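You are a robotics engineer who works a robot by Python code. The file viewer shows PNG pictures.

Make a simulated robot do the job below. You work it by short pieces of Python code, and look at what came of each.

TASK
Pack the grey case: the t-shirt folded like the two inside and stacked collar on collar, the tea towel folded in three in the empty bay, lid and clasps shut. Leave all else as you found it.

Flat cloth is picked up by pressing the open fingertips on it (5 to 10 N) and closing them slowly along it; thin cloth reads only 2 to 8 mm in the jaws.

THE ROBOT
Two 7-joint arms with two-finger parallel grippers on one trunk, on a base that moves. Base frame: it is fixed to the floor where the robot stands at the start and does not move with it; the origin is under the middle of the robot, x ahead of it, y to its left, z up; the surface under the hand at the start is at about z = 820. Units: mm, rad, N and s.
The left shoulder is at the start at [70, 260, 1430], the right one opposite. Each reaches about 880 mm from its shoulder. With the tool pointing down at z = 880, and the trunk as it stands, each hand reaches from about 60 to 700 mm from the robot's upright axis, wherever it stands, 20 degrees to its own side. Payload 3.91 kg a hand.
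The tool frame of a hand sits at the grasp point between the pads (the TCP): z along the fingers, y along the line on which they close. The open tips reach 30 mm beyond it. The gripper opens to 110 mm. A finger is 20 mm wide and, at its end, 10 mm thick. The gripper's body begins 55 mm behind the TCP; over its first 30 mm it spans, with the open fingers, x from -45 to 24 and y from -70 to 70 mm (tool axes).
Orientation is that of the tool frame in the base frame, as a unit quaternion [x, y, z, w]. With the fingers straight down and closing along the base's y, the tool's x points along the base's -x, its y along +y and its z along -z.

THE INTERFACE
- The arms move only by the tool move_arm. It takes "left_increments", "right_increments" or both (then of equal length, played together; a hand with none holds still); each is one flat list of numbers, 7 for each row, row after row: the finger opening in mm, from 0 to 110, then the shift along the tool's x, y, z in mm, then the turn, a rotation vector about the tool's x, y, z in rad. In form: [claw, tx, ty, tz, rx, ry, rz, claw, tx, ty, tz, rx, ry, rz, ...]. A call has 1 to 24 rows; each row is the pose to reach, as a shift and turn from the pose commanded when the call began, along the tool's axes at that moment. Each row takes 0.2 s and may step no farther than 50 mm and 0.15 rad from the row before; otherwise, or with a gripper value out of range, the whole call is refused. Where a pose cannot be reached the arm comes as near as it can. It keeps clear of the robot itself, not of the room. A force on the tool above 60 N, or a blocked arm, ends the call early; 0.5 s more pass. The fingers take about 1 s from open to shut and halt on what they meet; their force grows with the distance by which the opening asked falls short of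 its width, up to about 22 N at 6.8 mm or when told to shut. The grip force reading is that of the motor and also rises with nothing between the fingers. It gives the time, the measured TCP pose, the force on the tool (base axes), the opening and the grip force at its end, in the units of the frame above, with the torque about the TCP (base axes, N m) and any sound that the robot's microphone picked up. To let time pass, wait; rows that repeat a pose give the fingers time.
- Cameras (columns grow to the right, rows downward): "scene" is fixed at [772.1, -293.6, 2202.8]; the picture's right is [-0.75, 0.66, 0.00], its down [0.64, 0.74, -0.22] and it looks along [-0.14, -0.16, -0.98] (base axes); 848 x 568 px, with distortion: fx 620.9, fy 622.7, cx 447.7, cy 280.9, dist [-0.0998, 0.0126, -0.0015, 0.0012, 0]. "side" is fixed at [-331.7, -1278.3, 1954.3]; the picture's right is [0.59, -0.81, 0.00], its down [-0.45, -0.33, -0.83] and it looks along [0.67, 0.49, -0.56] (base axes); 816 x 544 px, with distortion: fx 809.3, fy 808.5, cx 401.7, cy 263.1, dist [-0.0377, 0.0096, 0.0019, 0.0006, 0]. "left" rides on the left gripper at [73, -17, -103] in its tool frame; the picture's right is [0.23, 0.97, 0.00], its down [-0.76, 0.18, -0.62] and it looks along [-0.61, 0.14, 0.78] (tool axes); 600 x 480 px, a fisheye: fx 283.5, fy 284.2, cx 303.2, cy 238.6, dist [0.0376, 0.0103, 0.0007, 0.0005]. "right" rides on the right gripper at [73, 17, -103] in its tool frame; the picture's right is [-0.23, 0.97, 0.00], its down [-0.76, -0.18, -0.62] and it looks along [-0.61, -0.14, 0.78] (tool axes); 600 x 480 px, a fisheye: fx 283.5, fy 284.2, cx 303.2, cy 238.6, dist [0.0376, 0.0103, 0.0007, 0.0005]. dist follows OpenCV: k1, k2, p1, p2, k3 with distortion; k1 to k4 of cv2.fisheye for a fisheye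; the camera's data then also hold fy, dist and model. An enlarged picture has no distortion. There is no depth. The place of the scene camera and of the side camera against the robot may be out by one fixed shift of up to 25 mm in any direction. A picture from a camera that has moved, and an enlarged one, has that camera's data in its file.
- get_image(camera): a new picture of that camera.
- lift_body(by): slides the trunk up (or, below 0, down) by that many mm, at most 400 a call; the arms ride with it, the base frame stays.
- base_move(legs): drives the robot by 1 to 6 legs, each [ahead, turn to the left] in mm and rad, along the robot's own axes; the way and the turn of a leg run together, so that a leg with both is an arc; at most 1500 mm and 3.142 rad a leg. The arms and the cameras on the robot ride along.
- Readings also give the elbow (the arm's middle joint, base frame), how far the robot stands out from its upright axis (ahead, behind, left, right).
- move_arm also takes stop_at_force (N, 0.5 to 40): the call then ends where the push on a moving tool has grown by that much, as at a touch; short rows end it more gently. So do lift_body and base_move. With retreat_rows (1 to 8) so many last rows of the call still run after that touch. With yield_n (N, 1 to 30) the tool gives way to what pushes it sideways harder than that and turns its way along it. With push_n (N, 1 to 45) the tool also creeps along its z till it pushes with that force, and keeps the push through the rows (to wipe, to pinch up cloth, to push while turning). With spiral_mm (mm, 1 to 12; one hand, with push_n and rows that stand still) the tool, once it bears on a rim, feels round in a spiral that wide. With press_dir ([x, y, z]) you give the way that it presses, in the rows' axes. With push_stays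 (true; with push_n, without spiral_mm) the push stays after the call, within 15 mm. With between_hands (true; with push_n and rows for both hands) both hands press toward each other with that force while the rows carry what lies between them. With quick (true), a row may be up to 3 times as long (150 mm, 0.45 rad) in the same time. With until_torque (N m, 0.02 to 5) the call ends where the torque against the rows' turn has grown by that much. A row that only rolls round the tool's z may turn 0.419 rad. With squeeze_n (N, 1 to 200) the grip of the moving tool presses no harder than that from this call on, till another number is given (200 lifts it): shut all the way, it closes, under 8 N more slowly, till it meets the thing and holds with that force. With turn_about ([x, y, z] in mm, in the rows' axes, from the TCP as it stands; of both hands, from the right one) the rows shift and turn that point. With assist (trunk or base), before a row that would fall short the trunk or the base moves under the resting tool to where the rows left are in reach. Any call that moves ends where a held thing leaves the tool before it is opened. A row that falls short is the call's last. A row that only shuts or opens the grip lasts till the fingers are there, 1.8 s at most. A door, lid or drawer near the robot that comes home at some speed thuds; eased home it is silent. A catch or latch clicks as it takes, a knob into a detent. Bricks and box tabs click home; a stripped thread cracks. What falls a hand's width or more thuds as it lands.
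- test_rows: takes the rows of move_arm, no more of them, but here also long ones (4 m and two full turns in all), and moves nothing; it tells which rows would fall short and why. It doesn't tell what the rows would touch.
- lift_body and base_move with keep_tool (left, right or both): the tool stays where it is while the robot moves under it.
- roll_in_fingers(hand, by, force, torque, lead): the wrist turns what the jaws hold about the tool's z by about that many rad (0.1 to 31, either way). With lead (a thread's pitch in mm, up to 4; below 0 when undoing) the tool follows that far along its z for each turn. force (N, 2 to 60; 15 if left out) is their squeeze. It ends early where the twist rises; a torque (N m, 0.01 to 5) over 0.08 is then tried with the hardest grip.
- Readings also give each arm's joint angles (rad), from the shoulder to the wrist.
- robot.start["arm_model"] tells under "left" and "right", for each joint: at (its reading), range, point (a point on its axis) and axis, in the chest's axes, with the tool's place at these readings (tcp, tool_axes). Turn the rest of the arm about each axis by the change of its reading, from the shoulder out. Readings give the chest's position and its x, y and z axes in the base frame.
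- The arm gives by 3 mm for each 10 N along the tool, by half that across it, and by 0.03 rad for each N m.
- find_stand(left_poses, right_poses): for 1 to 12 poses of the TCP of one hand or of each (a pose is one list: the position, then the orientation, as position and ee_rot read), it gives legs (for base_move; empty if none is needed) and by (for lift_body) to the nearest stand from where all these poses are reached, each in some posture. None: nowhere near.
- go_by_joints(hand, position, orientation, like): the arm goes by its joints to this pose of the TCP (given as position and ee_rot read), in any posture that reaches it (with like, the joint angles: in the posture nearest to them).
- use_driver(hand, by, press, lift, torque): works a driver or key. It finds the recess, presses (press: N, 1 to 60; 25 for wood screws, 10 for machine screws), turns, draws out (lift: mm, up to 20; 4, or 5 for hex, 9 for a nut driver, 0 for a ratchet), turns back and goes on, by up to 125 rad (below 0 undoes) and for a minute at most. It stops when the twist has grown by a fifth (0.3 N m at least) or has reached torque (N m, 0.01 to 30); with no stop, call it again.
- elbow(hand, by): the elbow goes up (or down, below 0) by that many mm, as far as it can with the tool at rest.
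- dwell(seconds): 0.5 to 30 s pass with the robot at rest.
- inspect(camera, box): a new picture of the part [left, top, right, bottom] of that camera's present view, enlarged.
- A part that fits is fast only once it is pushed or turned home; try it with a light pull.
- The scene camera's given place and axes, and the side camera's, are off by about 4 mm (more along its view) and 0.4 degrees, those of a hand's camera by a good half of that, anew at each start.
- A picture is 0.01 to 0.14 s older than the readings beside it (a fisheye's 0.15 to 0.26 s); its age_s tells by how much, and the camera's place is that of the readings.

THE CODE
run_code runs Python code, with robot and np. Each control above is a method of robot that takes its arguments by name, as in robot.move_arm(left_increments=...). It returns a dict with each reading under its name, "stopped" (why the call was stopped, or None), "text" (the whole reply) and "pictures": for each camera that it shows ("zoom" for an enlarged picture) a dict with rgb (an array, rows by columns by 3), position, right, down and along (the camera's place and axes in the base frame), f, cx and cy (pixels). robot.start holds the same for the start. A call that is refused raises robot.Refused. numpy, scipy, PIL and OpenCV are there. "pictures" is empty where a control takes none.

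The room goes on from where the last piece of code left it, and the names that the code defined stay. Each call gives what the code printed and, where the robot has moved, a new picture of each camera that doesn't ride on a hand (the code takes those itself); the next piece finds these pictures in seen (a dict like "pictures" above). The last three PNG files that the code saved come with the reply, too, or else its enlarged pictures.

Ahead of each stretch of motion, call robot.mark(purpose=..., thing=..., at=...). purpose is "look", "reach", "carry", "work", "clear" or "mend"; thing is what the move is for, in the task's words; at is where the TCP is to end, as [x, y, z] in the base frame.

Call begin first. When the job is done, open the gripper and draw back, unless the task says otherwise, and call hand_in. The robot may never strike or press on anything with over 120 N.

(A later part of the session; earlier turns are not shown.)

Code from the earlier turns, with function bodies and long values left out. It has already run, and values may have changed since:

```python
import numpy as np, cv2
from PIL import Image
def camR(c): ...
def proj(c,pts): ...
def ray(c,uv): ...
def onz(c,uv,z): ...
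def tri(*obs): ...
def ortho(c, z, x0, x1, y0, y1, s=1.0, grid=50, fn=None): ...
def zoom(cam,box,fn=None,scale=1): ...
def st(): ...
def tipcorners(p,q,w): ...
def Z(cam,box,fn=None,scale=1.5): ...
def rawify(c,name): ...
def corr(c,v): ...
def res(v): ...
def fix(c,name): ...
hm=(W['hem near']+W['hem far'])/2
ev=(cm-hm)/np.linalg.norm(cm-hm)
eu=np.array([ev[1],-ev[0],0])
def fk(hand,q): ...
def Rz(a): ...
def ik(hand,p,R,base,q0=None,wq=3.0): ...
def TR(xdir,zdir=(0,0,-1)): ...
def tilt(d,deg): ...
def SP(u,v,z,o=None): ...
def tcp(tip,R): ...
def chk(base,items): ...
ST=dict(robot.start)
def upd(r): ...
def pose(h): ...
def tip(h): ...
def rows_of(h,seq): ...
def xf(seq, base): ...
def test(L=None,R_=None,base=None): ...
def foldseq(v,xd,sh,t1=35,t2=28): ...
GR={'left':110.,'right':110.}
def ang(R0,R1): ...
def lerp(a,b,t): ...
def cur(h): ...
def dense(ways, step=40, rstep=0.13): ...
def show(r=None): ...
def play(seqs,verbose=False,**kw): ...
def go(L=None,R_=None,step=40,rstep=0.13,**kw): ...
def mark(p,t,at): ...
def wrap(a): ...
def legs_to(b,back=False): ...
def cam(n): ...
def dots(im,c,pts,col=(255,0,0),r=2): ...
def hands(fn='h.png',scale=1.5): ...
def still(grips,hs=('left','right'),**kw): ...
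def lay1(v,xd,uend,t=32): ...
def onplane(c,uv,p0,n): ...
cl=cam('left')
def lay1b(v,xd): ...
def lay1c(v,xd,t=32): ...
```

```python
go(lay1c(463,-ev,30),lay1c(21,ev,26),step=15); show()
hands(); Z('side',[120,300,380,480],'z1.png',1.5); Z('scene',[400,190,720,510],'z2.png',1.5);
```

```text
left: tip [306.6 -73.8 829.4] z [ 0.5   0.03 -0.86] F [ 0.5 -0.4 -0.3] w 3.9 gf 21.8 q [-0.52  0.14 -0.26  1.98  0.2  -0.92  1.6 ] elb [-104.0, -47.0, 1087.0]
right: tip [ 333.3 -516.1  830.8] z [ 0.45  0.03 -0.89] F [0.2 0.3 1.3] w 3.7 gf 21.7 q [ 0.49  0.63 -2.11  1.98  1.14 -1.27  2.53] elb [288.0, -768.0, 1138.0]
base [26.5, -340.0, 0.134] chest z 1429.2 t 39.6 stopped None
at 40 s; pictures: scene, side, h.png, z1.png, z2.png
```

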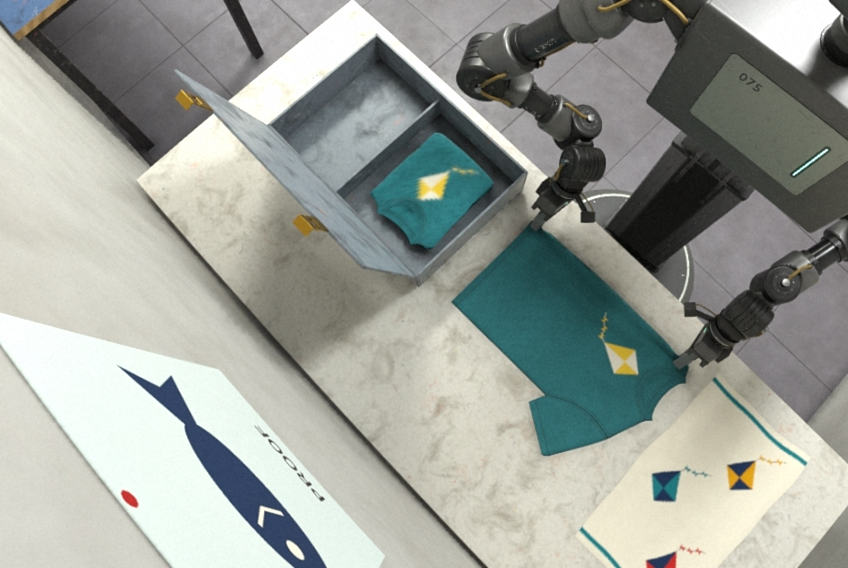

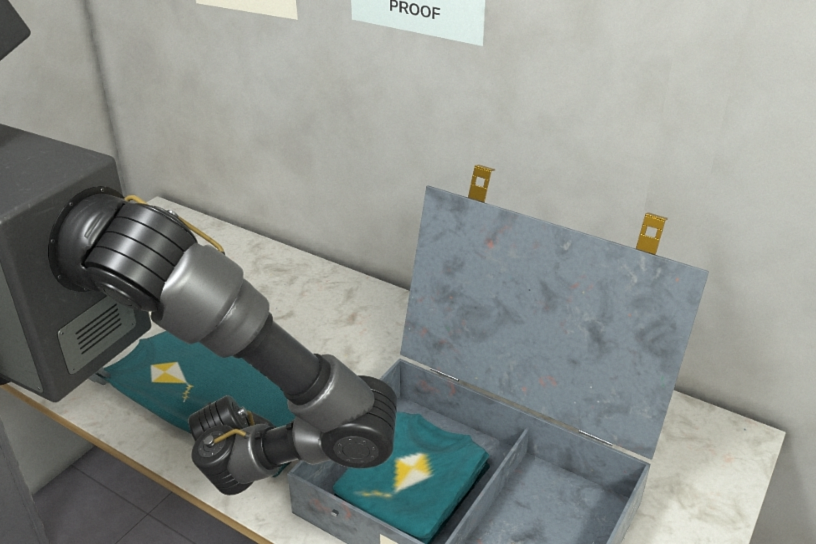

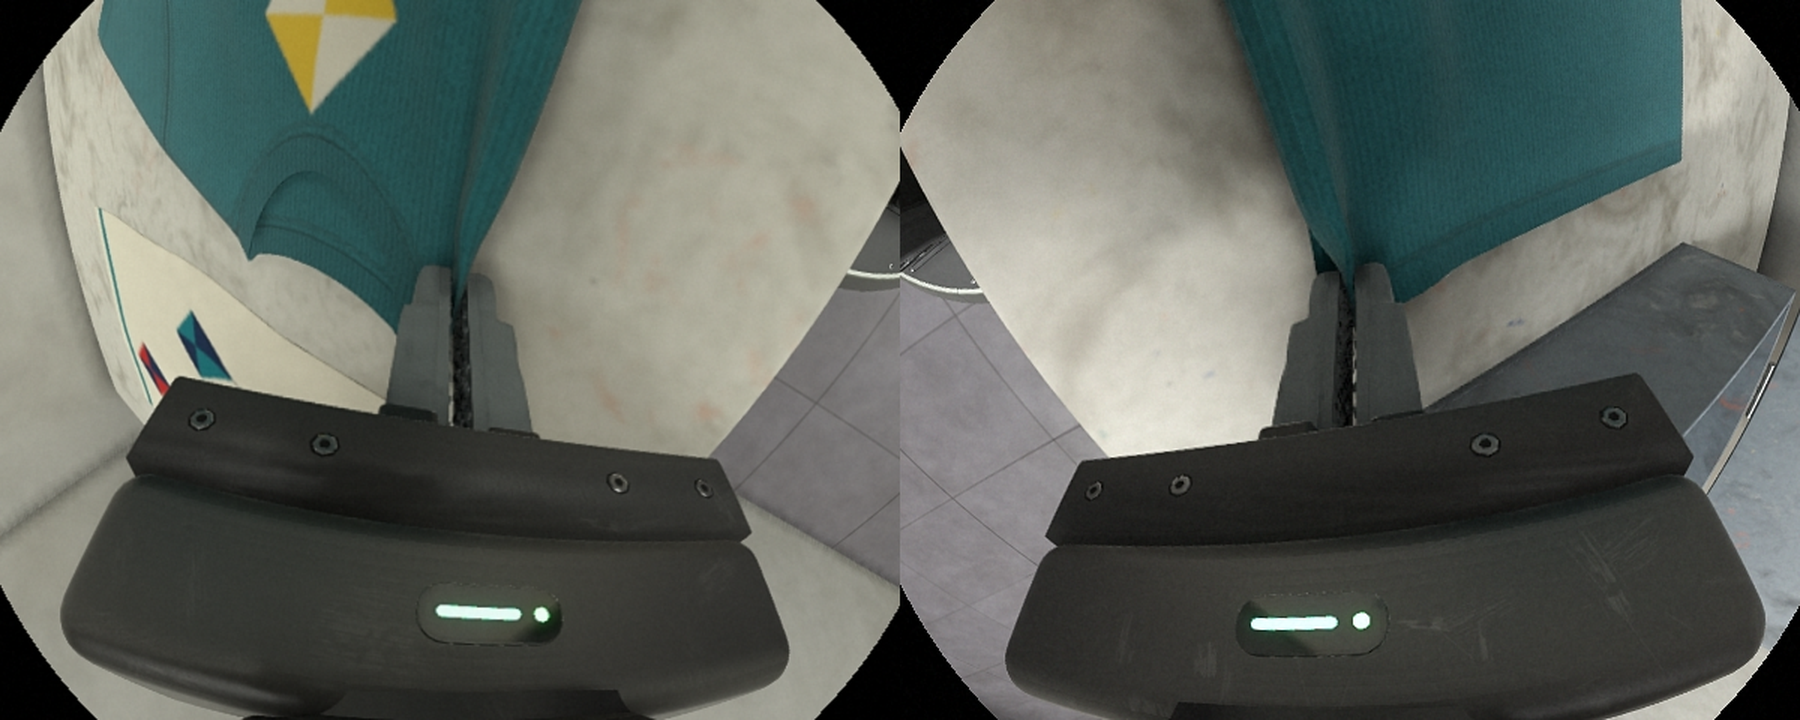

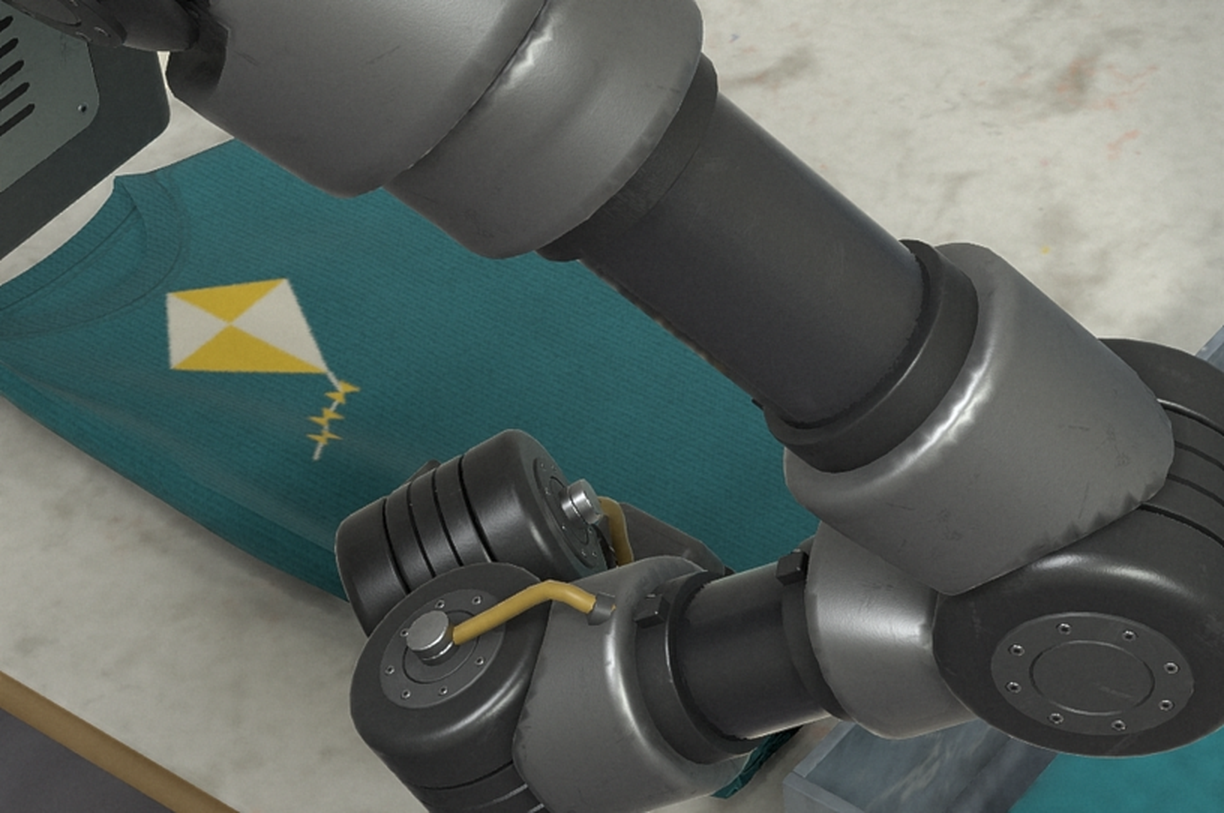

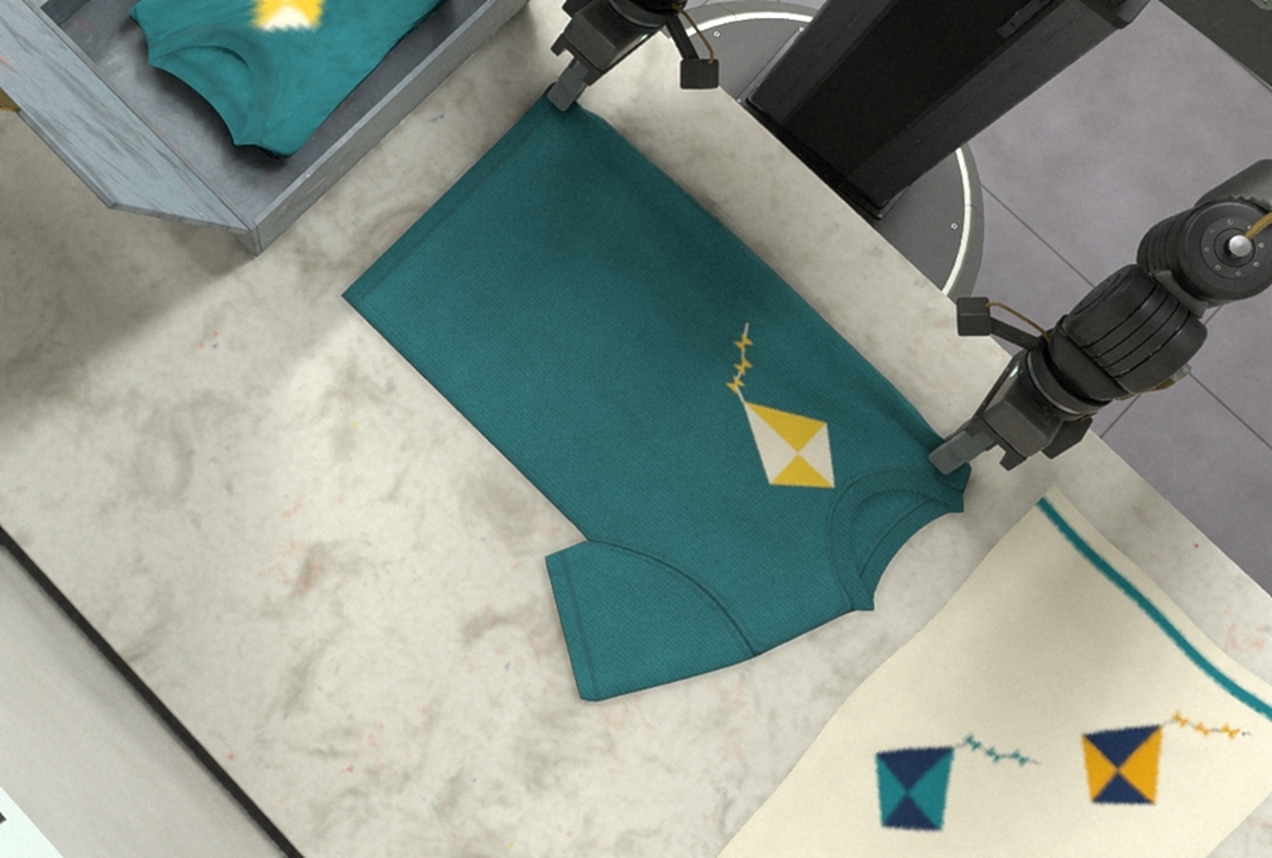

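```python
Z('side',[255,440,315,490],'z1.png',1.2); Z('right',[200,60,380,240],'z2.png',1.3); Z('scene',[490,200,580,280],'z3.png',1.2);
```

```text
at 40 s; pictures: z1.png, z2.png, z3.png
```

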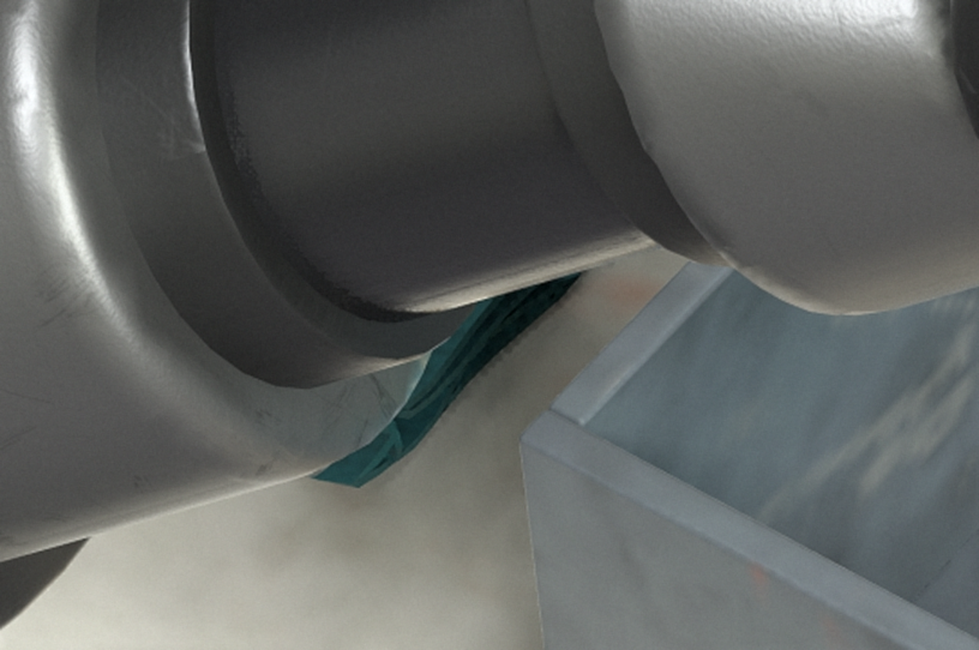

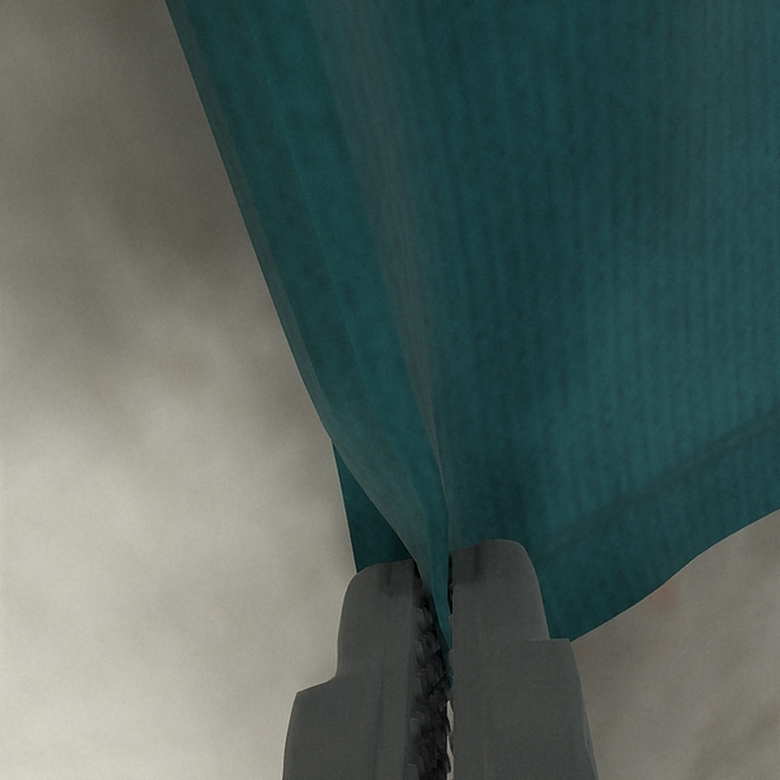

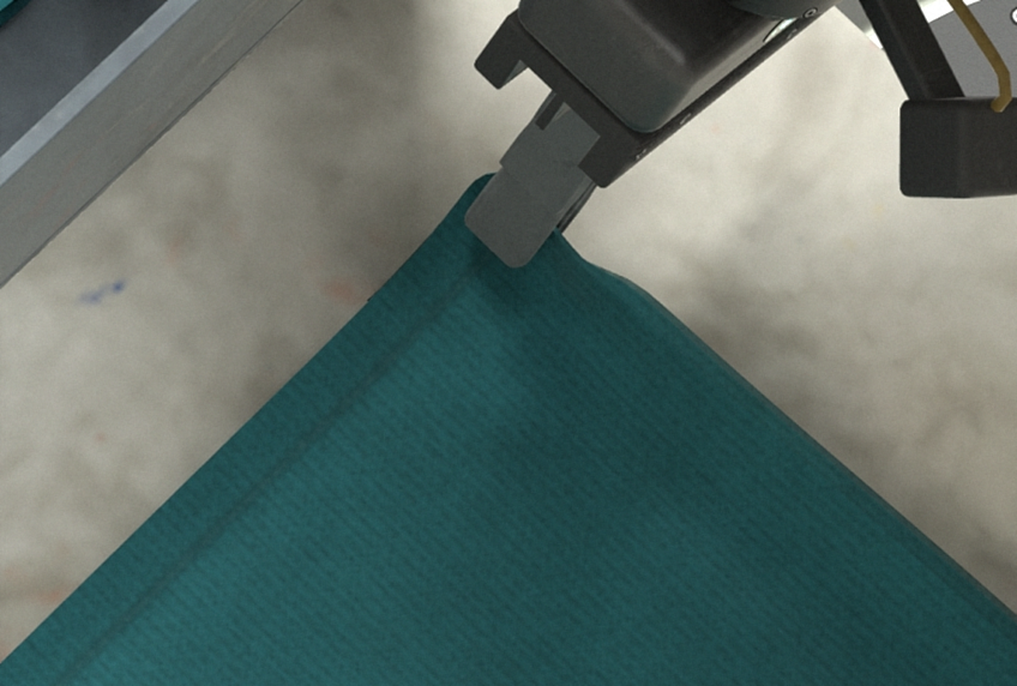

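```python
def rel1(v,xd,t): return [(SP(-246,v+16,838),TR(xd,tilt(eu,t)),0),(SP(-256,v+16,834),TR(xd,tilt(eu,t)),0)]
def rel1b(v,xd,t): return [(SP(-256,v+16,837),TR(xd,tilt(eu,t)),24),(SP(-256,v+16,837),TR(xd,tilt(eu,t)),24),(SP(-268,v+16,850),TR(xd,tilt(eu,t-3)),24),(SP(-278,v+16,872),TR(xd,tilt(eu,t-8)),26),(SP(-270,v+16,900),TR(xd,tilt(eu,t-14)),36)]
L=rel1(463,-ev,28)+rel1b(463,-ev,28); R_=rel1(21,ev,25)+rel1b(21,ev,25)
d=dense({'left':L,'right':R_},30); test(d['left'],d['right'])
```

```text
right hand would fall short: row 7, 8 (row 7: the arm would meet the robot's body; short by 15.0 mm and 0.052 rad; another posture of the arm reaches the last pose; with assist the robot looks for a place from which the rows are in reach)
at 40 s; pictures: scene, side
```

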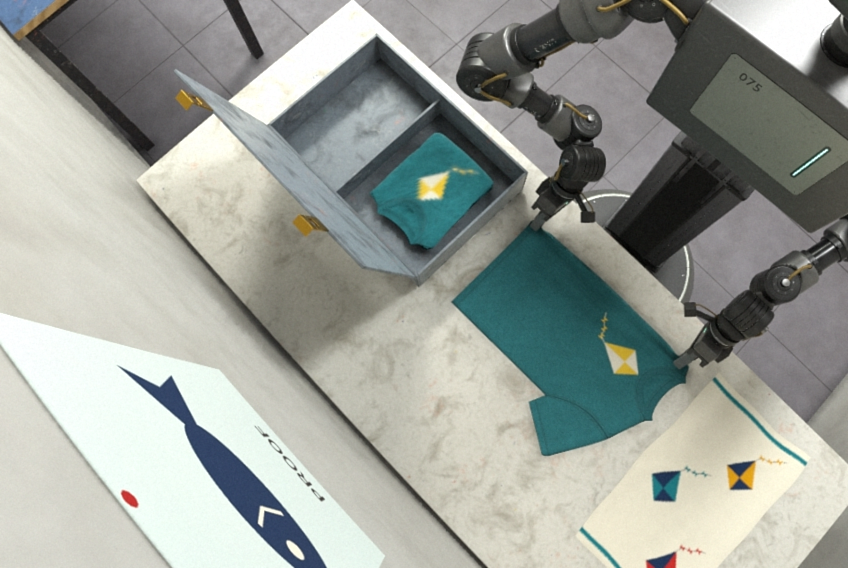

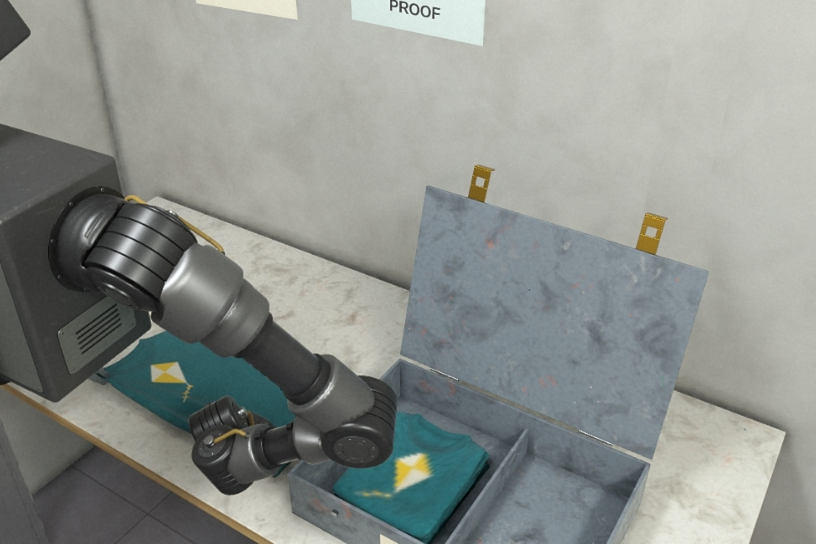

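```python
def rel1(v,xd,t): return [(SP(-245,v+16,838),TR(xd,tilt(eu,t)),0),(SP(-253,v+16,834),TR(xd,tilt(eu,t)),0)]
def rel1b(v,xd,t): return [(SP(-253,v+16,837),TR(xd,tilt(eu,t)),24),(SP(-253,v+16,837),TR(xd,tilt(eu,t)),24),(SP(-263,v+16,850),TR(xd,tilt(eu,t-4)),24),(SP(-268,v+16,868),TR(xd,tilt(eu,t-10)),24),(SP(-245,v+16,895),TR(xd,tilt(eu,t-16)),36)]
L=rel1(463,-ev,28)+rel1b(463,-ev,28); R_=rel1(21,ev,24)+rel1b(21,ev,24)
d=dense({'left':L,'right':R_},30); r=test(d['left'],d['right'])
if 'every row' in r['text']:
    go(L[:2],R_[:2],step=10)
    mark('clear','t-shirt',L[-1][0]+[0,0,30])
    go(L[2:],R_[2:],step=20); show()
    hands(); zs=Z('scene',[400,190,720,510],'z2.png',1.5);
```

```text
every row is in reach
left: tip [300.1 -74.5 894.2] z [ 0.21  0.01 -0.98] F [ 0.5 -0.4  0.2] w 35.9 gf 0.1 q [-0.23  0.39 -0.65  2.18  0.73 -1.61  1.51] elb [-13.0, 47.0, 1076.0]
right: tip [ 328.4 -515.6  894.7] z [ 0.14  0.01 -0.99] F [-0.1 -0.1 -0.4] w 35.7 gf 0.1 q [-0.29  0.37 -0.58  2.22  0.43 -1.68  1.88] elb [66.0, -715.0, 1078.0]
base [26.5, -340.0, 0.134] chest z 1429.6 t 44.2 stopped None
at 44 s; pictures: scene, side, h.png, z2.png
```

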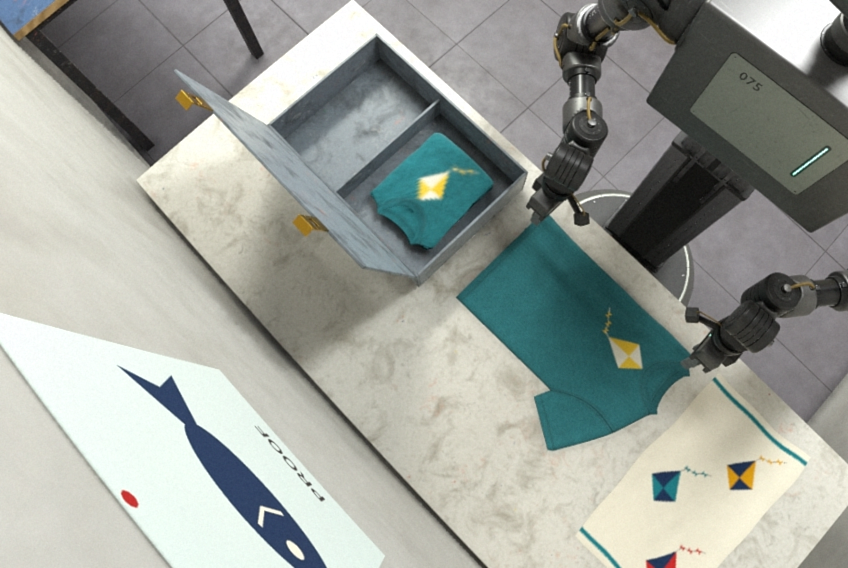

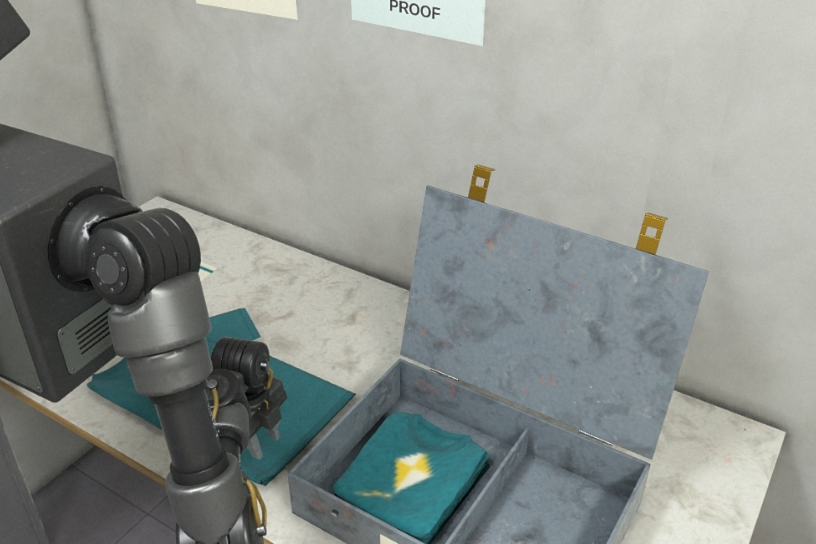

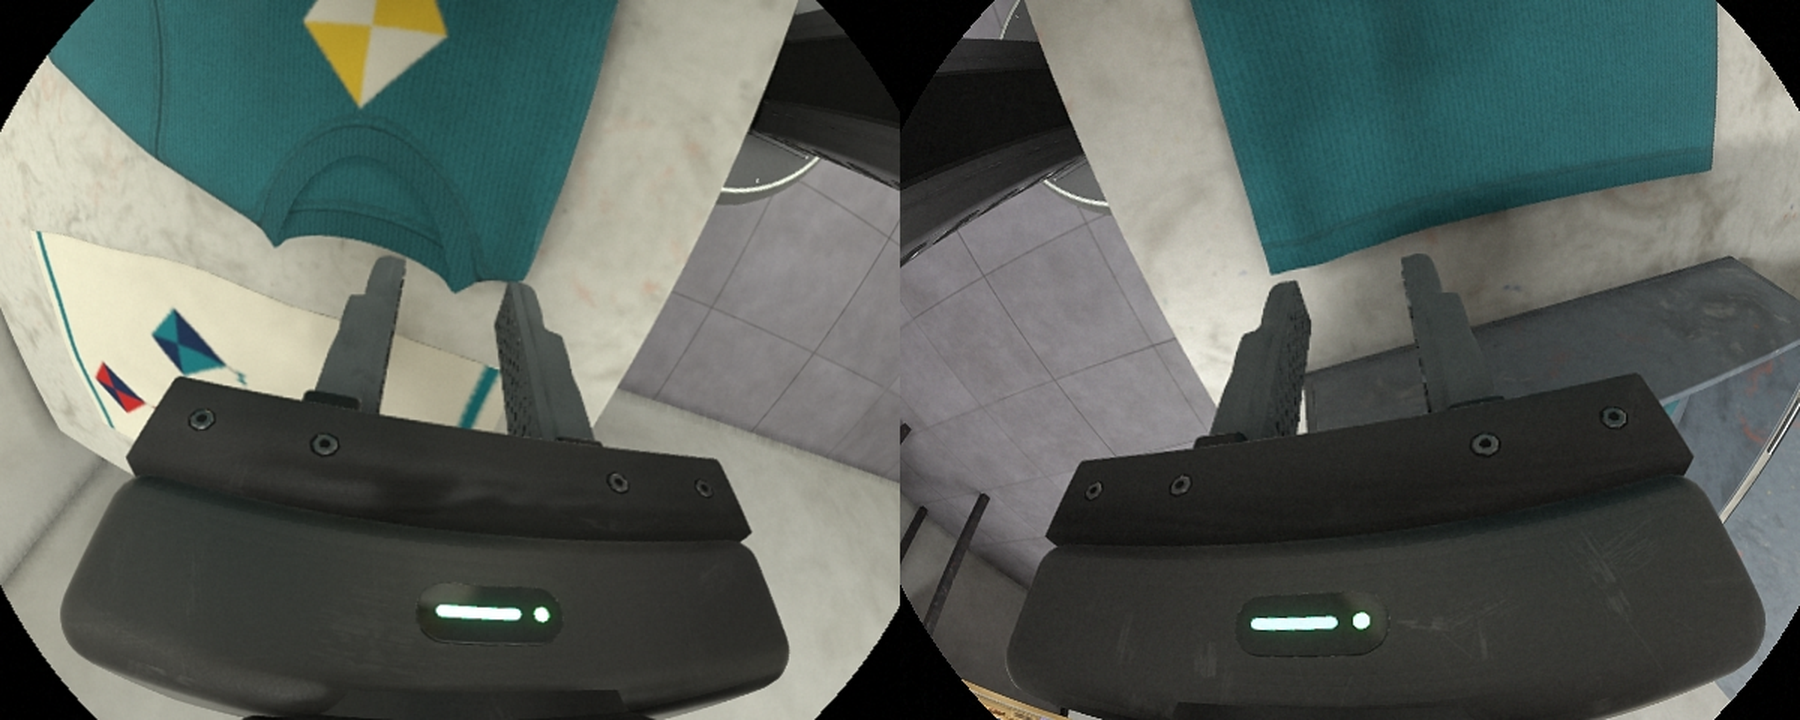

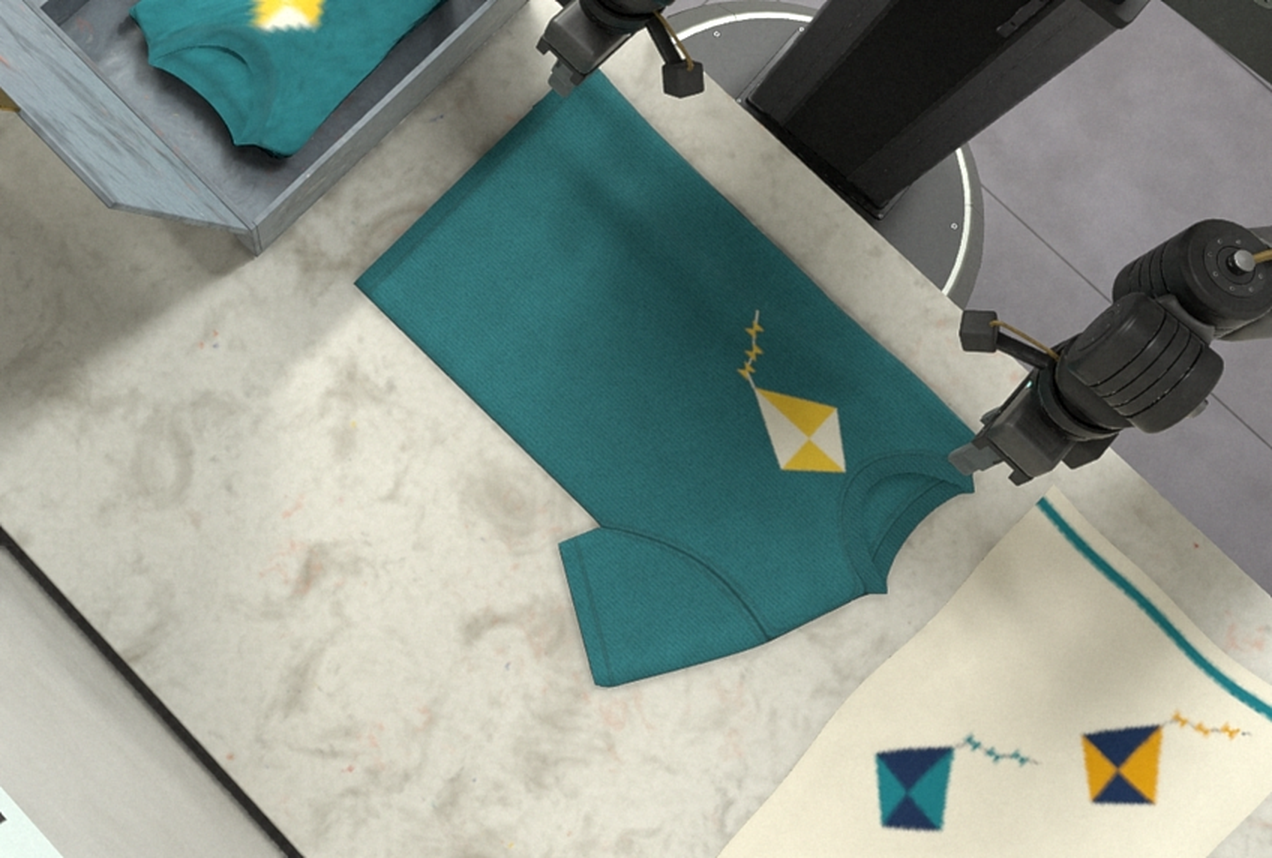

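```python
def uvof(p,o=None,a=None,b=None):
    o=hm if o is None else o; a=eu if a is None else a; b=ev if b is None else b
    return round(float((p-o)@a),1),round(float((p-o)@b),1)
W2={k:onz(zs,v,z) for k,(v,z) in {'hem far':((355,284),823),'armpit far':((602,526),823),'collar near':((973,492),826),'collar far':((886,593),824),'sleeve tip':((597,685),823),'kite c':((810,439),827),'edge a':((602,72),826),'edge b':((700,178),826),'edge c':((830,302),826),'edge d':((972,432),826)}.items()}
for k,p in W2.items(): print(k,p.round(1),uvof(p))
cm2=(W2['collar near']+W2['collar far'])/2
e2=W2['armpit far']-W2['hem far']; e2[2]=0; e2/=np.linalg.norm(e2); print(e2,np.degrees(np.arctan2(-e2[0],e2[1])))
ortho(zs,825,200,720,-600,20,2,20,'o1.png')
Z('side',[225,380,365,500],'z1.png',1.3);
```

```text
hem far [ 582.9 -511.8  823. ] (11.1, 26.0)
armpit far [ 561.3 -219.   823. ] (7.5, 319.7)
collar near [305.4 -35.9 826. ] (-236.7, 518.2)
collar far [419.5 -24.3 824. ] (-122.0, 522.7)
sleeve tip [ 652.3 -126.8  823. ] (104.1, 406.1)
kite c [ 378.5 -157.5  827. ] (-171.2, 392.2)
edge a [ 289.1 -513.4  826. ] (-282.3, 42.5)
edge b [ 290.5 -384.9  826. ] (-273.0, 170.7)
edge c [ 282.  -230.9  826. ] (-272.0, 325.0)
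edge d [269.7 -71.9 826. ] (-274.5, 484.5)
[-0.07364426  0.99728457  0.        ] 4.223328653716143
at 44 s; pictures: o1.png, z1.png
```

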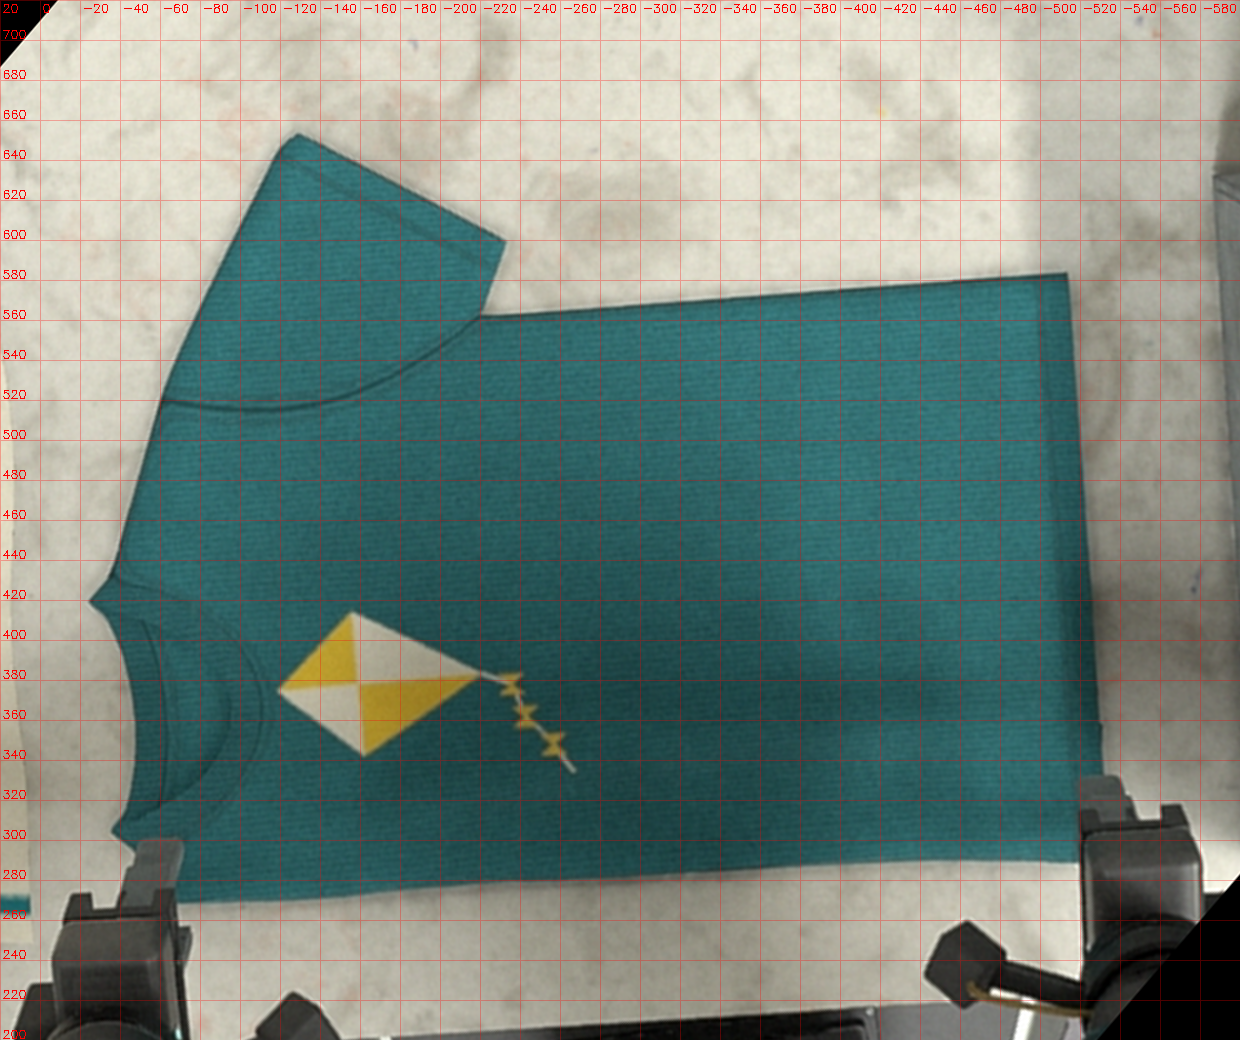

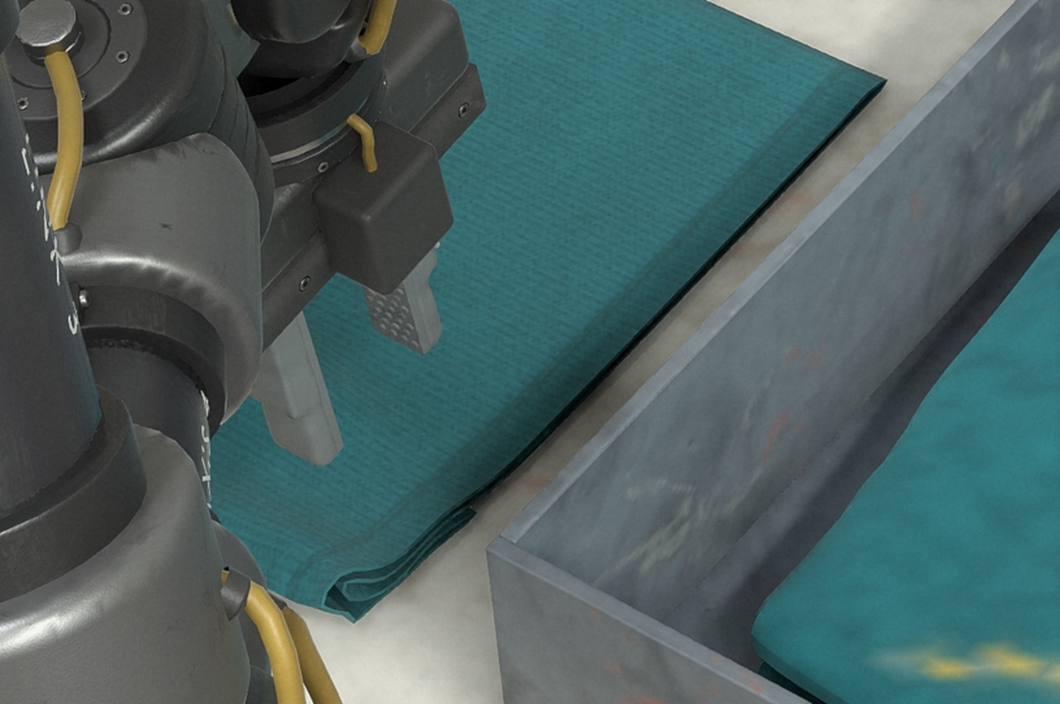

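```python
hm0,eu0,ev0=hm.copy(),eu.copy(),ev.copy()
a=np.radians(4.4); eu=np.array([np.cos(a),np.sin(a),0]); ev=np.array([-np.sin(a),np.cos(a),0]); hm=W2['hem far']-182.7*eu
for k,p in W2.items(): print(k,uvof(p))
def fold2(v,xd,u0,ttop=5,tend=25):
    u1=u0-23
    return [(SP(u0,v,870),TR(xd),50),(SP(u0,v,827),TR(xd),50),(SP(u1,v,822),TR(xd),0),(SP(u1-15,v,865),TR(xd),0),(SP(u1-70,v,920),TR(xd,tilt(eu,ttop*.6)),0),(SP(u1-135,v,985),TR(xd,tilt(eu,ttop)),0),(SP(u1-160,v,988),TR(xd,tilt(eu,ttop)),0),
      (SP(u1-110,v,960),TR(xd,tilt(eu,ttop*.6)),0),(SP(u1-60,v,910),TR(xd,tilt(-eu,5)),0),(SP(u1-22,v,865),TR(xd,tilt(-eu,tend*.7)),0),(SP(u1+2,v,834),TR(xd,tilt(-eu,tend)),0),(SP(u1+17,v,868),TR(xd,tilt(-eu,tend-10)),24)]
x,y,h=ST['robot x, y, heading']
for back in (0,50,80,110):
    for tt in (0,10):
        print('back',back,'tt',tt); test(fold2(455,-ev,97,tt),fold2(18,ev,94,tt),(x-back*np.cos(h),y-back*np.sin(h),h))
```

```text
hem far (182.7, 0.0)
armpit far (183.6, 293.7)
collar near (-57.5, 495.9)
collar far (57.2, 498.7)
sleeve tip (281.5, 378.6)
kite c (6.0, 368.9)
edge a (-110.3, 21.0)
edge b (-99.1, 149.0)
edge c (-95.8, 303.2)
edge d (-95.9, 462.7)
back 0 tt 0
left hand would fall short: row 6, 7, 8, 9 (row 6: joint 6 at its end (1 is at the shoulder); short by 76.0 mm and 0.0 rad; another posture of the arm reaches the last pose; with assist the robot looks for a place from which the rows are in reach)
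right hand would fall short: row 6, 7, 8, 9, 10, 11 (row 6: joint 6 at its end (1 is at the shoulder); short by 70.0 mm and 0.0 rad; another posture of the arm reaches the last pose; with assist the robot looks for a place from which the rows are in reach)
back 0 tt 10
right hand would fall short: row 7, 10, 11 (row 7: joint 4 at its end (1 is at the shoulder); short by 4.0 mm and 0.0 rad; another posture of the arm reaches the last pose; with assist the robot looks for a place from which the rows are in reach)
back 50 tt 0
left hand would fall short: row 6, 7, 8, 9 (row 6: joint 6 at its end (1 is at the shoulder); short by 68.0 mm and 0.0 rad; another posture of the arm reaches the last pose; with assist the robot looks for a place from which the rows are in reach)
right hand would fall short: row 6, 7, 8, 9 (row 6: joint 6 at its end (1 is at the shoulder); short by 73.0 mm and 0.0 rad; another posture of the arm reaches the last pose; with assist the robot looks for a place from which the rows are in reach)
back 50 tt 10
every row is in reach
back 80 tt 0
left hand would fall short: row 6, 7, 8, 9 (row 6: joint 6 at its end (1 is at the shoulder); short by 65.0 mm and 0.0 rad; another posture of the arm reaches the last pose; with assist the robot looks for a place from which the rows are in reach)
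right hand would fall short: row 6, 7, 8, 9 (row 6: joint 6 at its end (1 is at the shoulder); short by 67.0 mm and 0.0 rad; another posture of the arm reaches the last pose; with assist the robot looks for a place from which the rows are in reach)
back 80 tt 10
right hand would fall short: row 8 (row 8: joint 5, 6 at its end (1 is at the shoulder); short by 46.0 mm and 0.052 rad; another posture of the arm reaches the last pose; with assist the robot looks for a place from which the rows are in reach)
back 110 tt 0
left hand would fall short: row 6, 7, 8, 11 (row 6: joint 6 at its end (1 is at the shoulder); short by 55.0 mm and 0.0 rad; another posture of the arm reaches the last pose; with assist the robot looks for a place from which the rows are in reach)
right hand would fall short: row 6, 7, 8, 9 (row 6: joint 6 at its end (1 is at the shoulder); short by 63.0 mm and 0.0 rad; another posture of the arm reaches the last pose; with assist the robot looks for a place from which the rows are in reach)
back 110 tt 10
left hand would fall short: row 11 (row 11: the arm is stretched; short by 11.0 mm and 0.035 rad; another posture of the arm reaches the last pose; with assist the robot looks for a place from which the rows are in reach)
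at 44 s; pictures: scene, side
```

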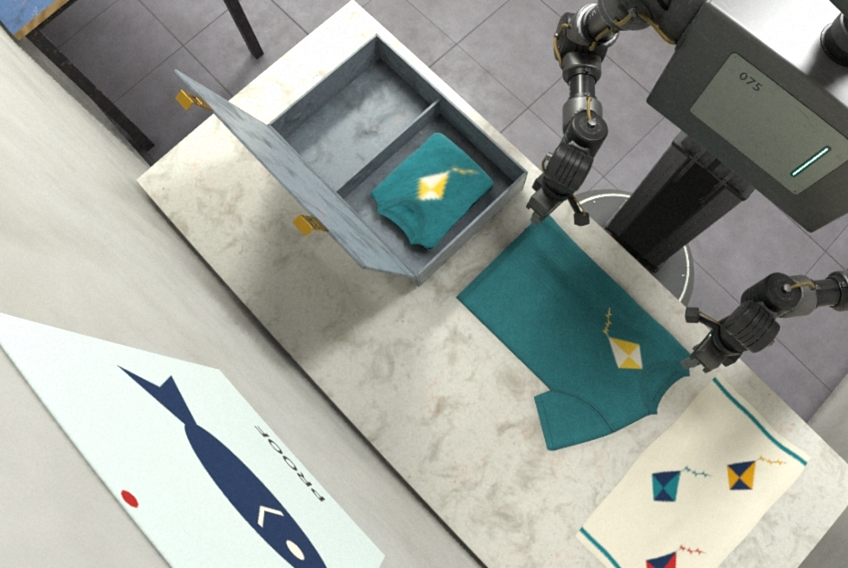

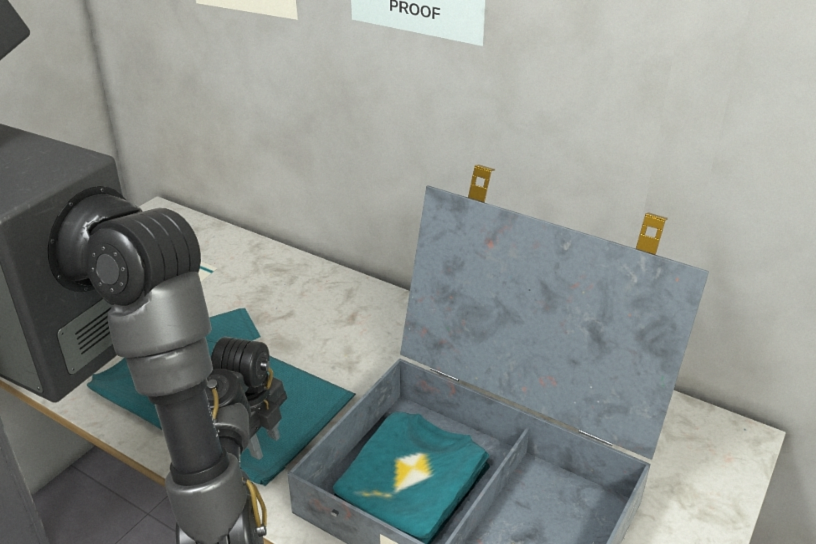

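```python
L=fold2(455,-ev,97,12); R_=fold2(18,ev,94,12)
mark('reach','t-shirt',L[1][0]+[0,0,25])
r=upd(robot.base_move(legs=[[-55,0]])); show()
r=test(L,R_)
go(L[:2],R_[:2],step=35)
r=still([50]*5,push_n=8); show()
hands();
```

```text
left: tip [246.  -81.6 893.6] z [ 0.21  0.01 -0.98] F [ 0.8  0.2 -0.3] w 35.9 gf 0.0 q [-0.23  0.39 -0.65  2.18  0.73 -1.61  1.51] elb [-69.0, 39.0, 1076.0]
right: tip [ 274.3 -522.7  894. ] z [ 0.14  0.01 -0.99] F [ 0.1 -0.4 -0.5] w 35.7 gf 0.1 q [-0.29  0.37 -0.58  2.22  0.43 -1.68  1.88] elb [10.0, -723.0, 1078.0]
base [-29.0, -342.4, 0.133] chest z 1429.6 t 45.8 stopped None
every row is in reach
left: tip [460.2 -65.2 822.6] z [ 0.  0. -1.] F [ 1.4 -0.3  6.4] w 49.8 gf 0.0 q [ 0.35 -0.09 -0.16  1.17  0.58 -1.52  1.11] elb [164.0, -93.0, 1086.0]
right: tip [ 490.6 -502.1  822. ] z [ 0.01  0.   -1.  ] F [-1.  -0.9  8.9] w 49.6 gf 0.1 q [ 0.25 -0.04 -0.15  1.32  0.42 -1.57  1.37] elb [191.0, -558.0, 1071.1]
base [-29.0, -342.4, 0.133] chest z 1429.7 t 50.6 stopped None
at 51 s; pictures: scene, side, h.png
```

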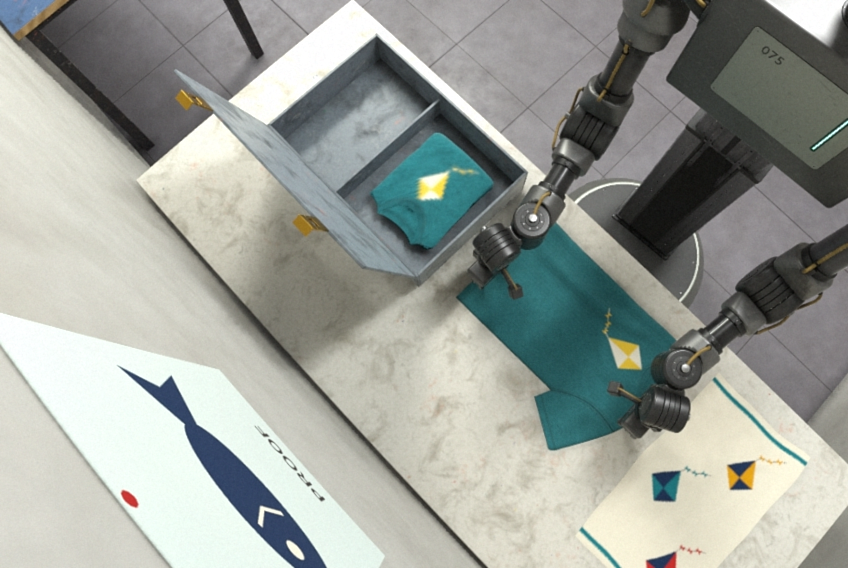

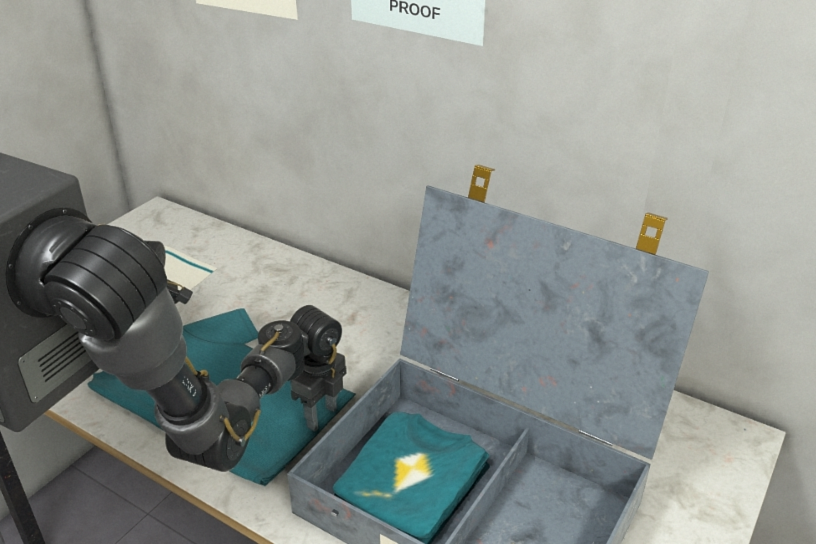

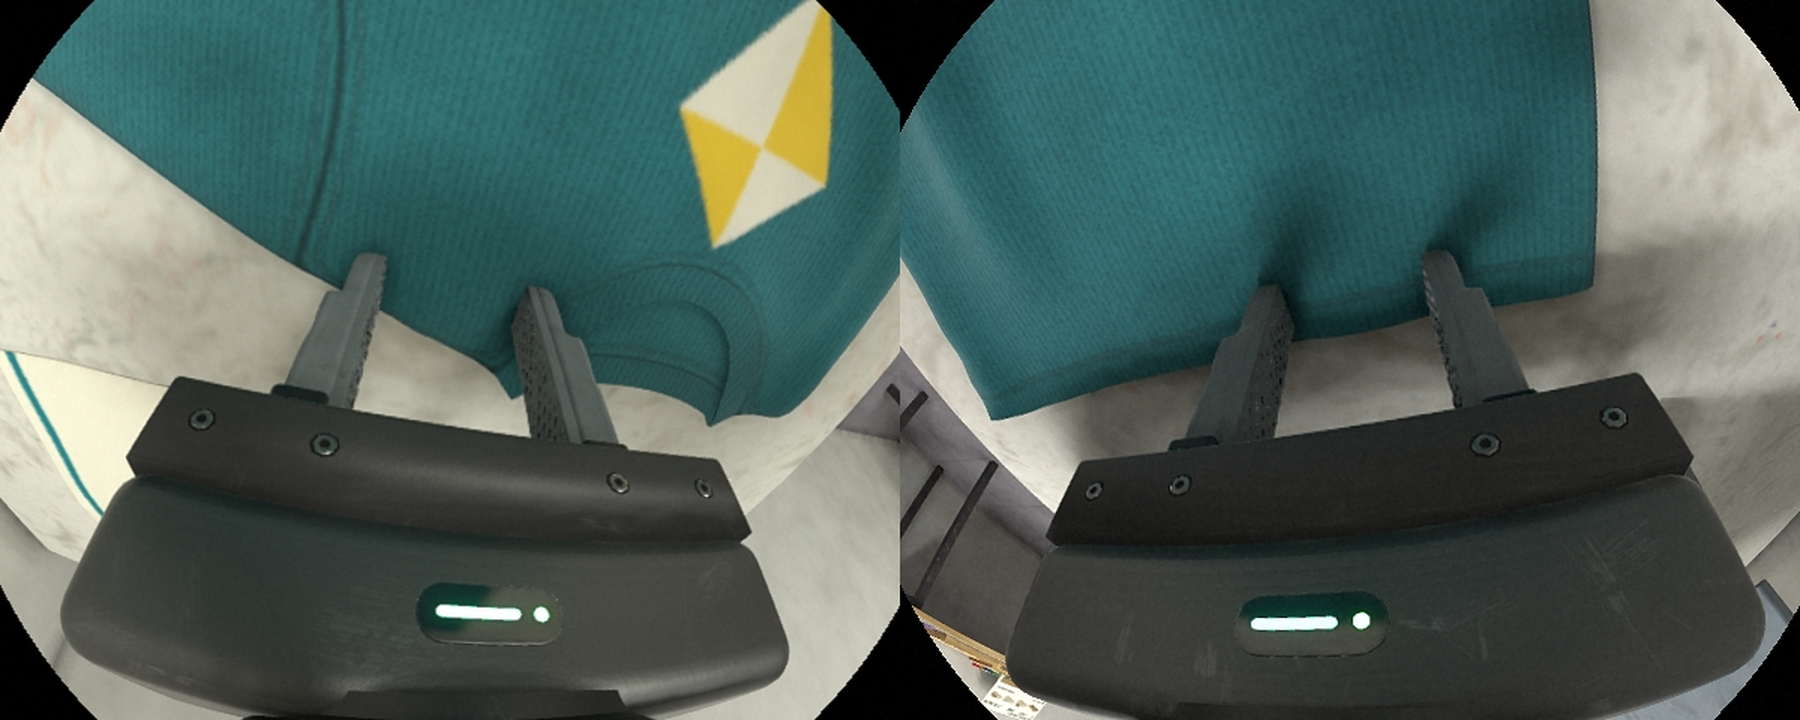

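```python
def pinch(w0,shift,hs=('left','right'),push=8,dw=5,wend=4):
    ws=[w0]+list(np.arange(w0-dw,13,-dw))
    args={}
    for h in hs:
        R=pose(h)[1]; s=R.T@np.array(shift[h] if isinstance(shift,dict) else shift,float); s[2]=0; rows=[]
        for w in ws: rows+=[float(w)]+list(map(float,s*(w0-w)/(w0-wend)))+[0,0,0]
        for k in range(3): rows+=[0.]+list(map(float,s))+[0,0,0]
        args[h+'_increments']=rows; GR[h]=0.
    return upd(robot.move_arm(**args,push_n=push))
mark('work','t-shirt',L[2][0]+[0,0,30])
r=pinch(50,-23*eu); show()
hands(); zs=Z('scene',[400,190,720,510],'z2.png',1.5);
```

```text
left: tip [438.3 -67.4 822.5] z [ 0. -0. -1.] F [1.1 0.  9.7] w 5.3 gf 3.4 q [ 0.28 -0.07 -0.19  1.27  0.61 -1.56  1.1 ] elb [140.0, -90.0, 1076.0]
right: tip [ 469.5 -503.1  822.1] z [ 0.01  0.   -1.  ] F [ 1.5 -0.3  8.5] w 5.8 gf 4.3 q [ 0.19 -0.02 -0.18  1.41  0.44 -1.59  1.37] elb [169.0, -565.0, 1064.0]
base [-29.0, -342.4, 0.133] chest z 1429.7 t 53.1 stopped None
at 53 s; pictures: scene, side, h.png, z2.png
```

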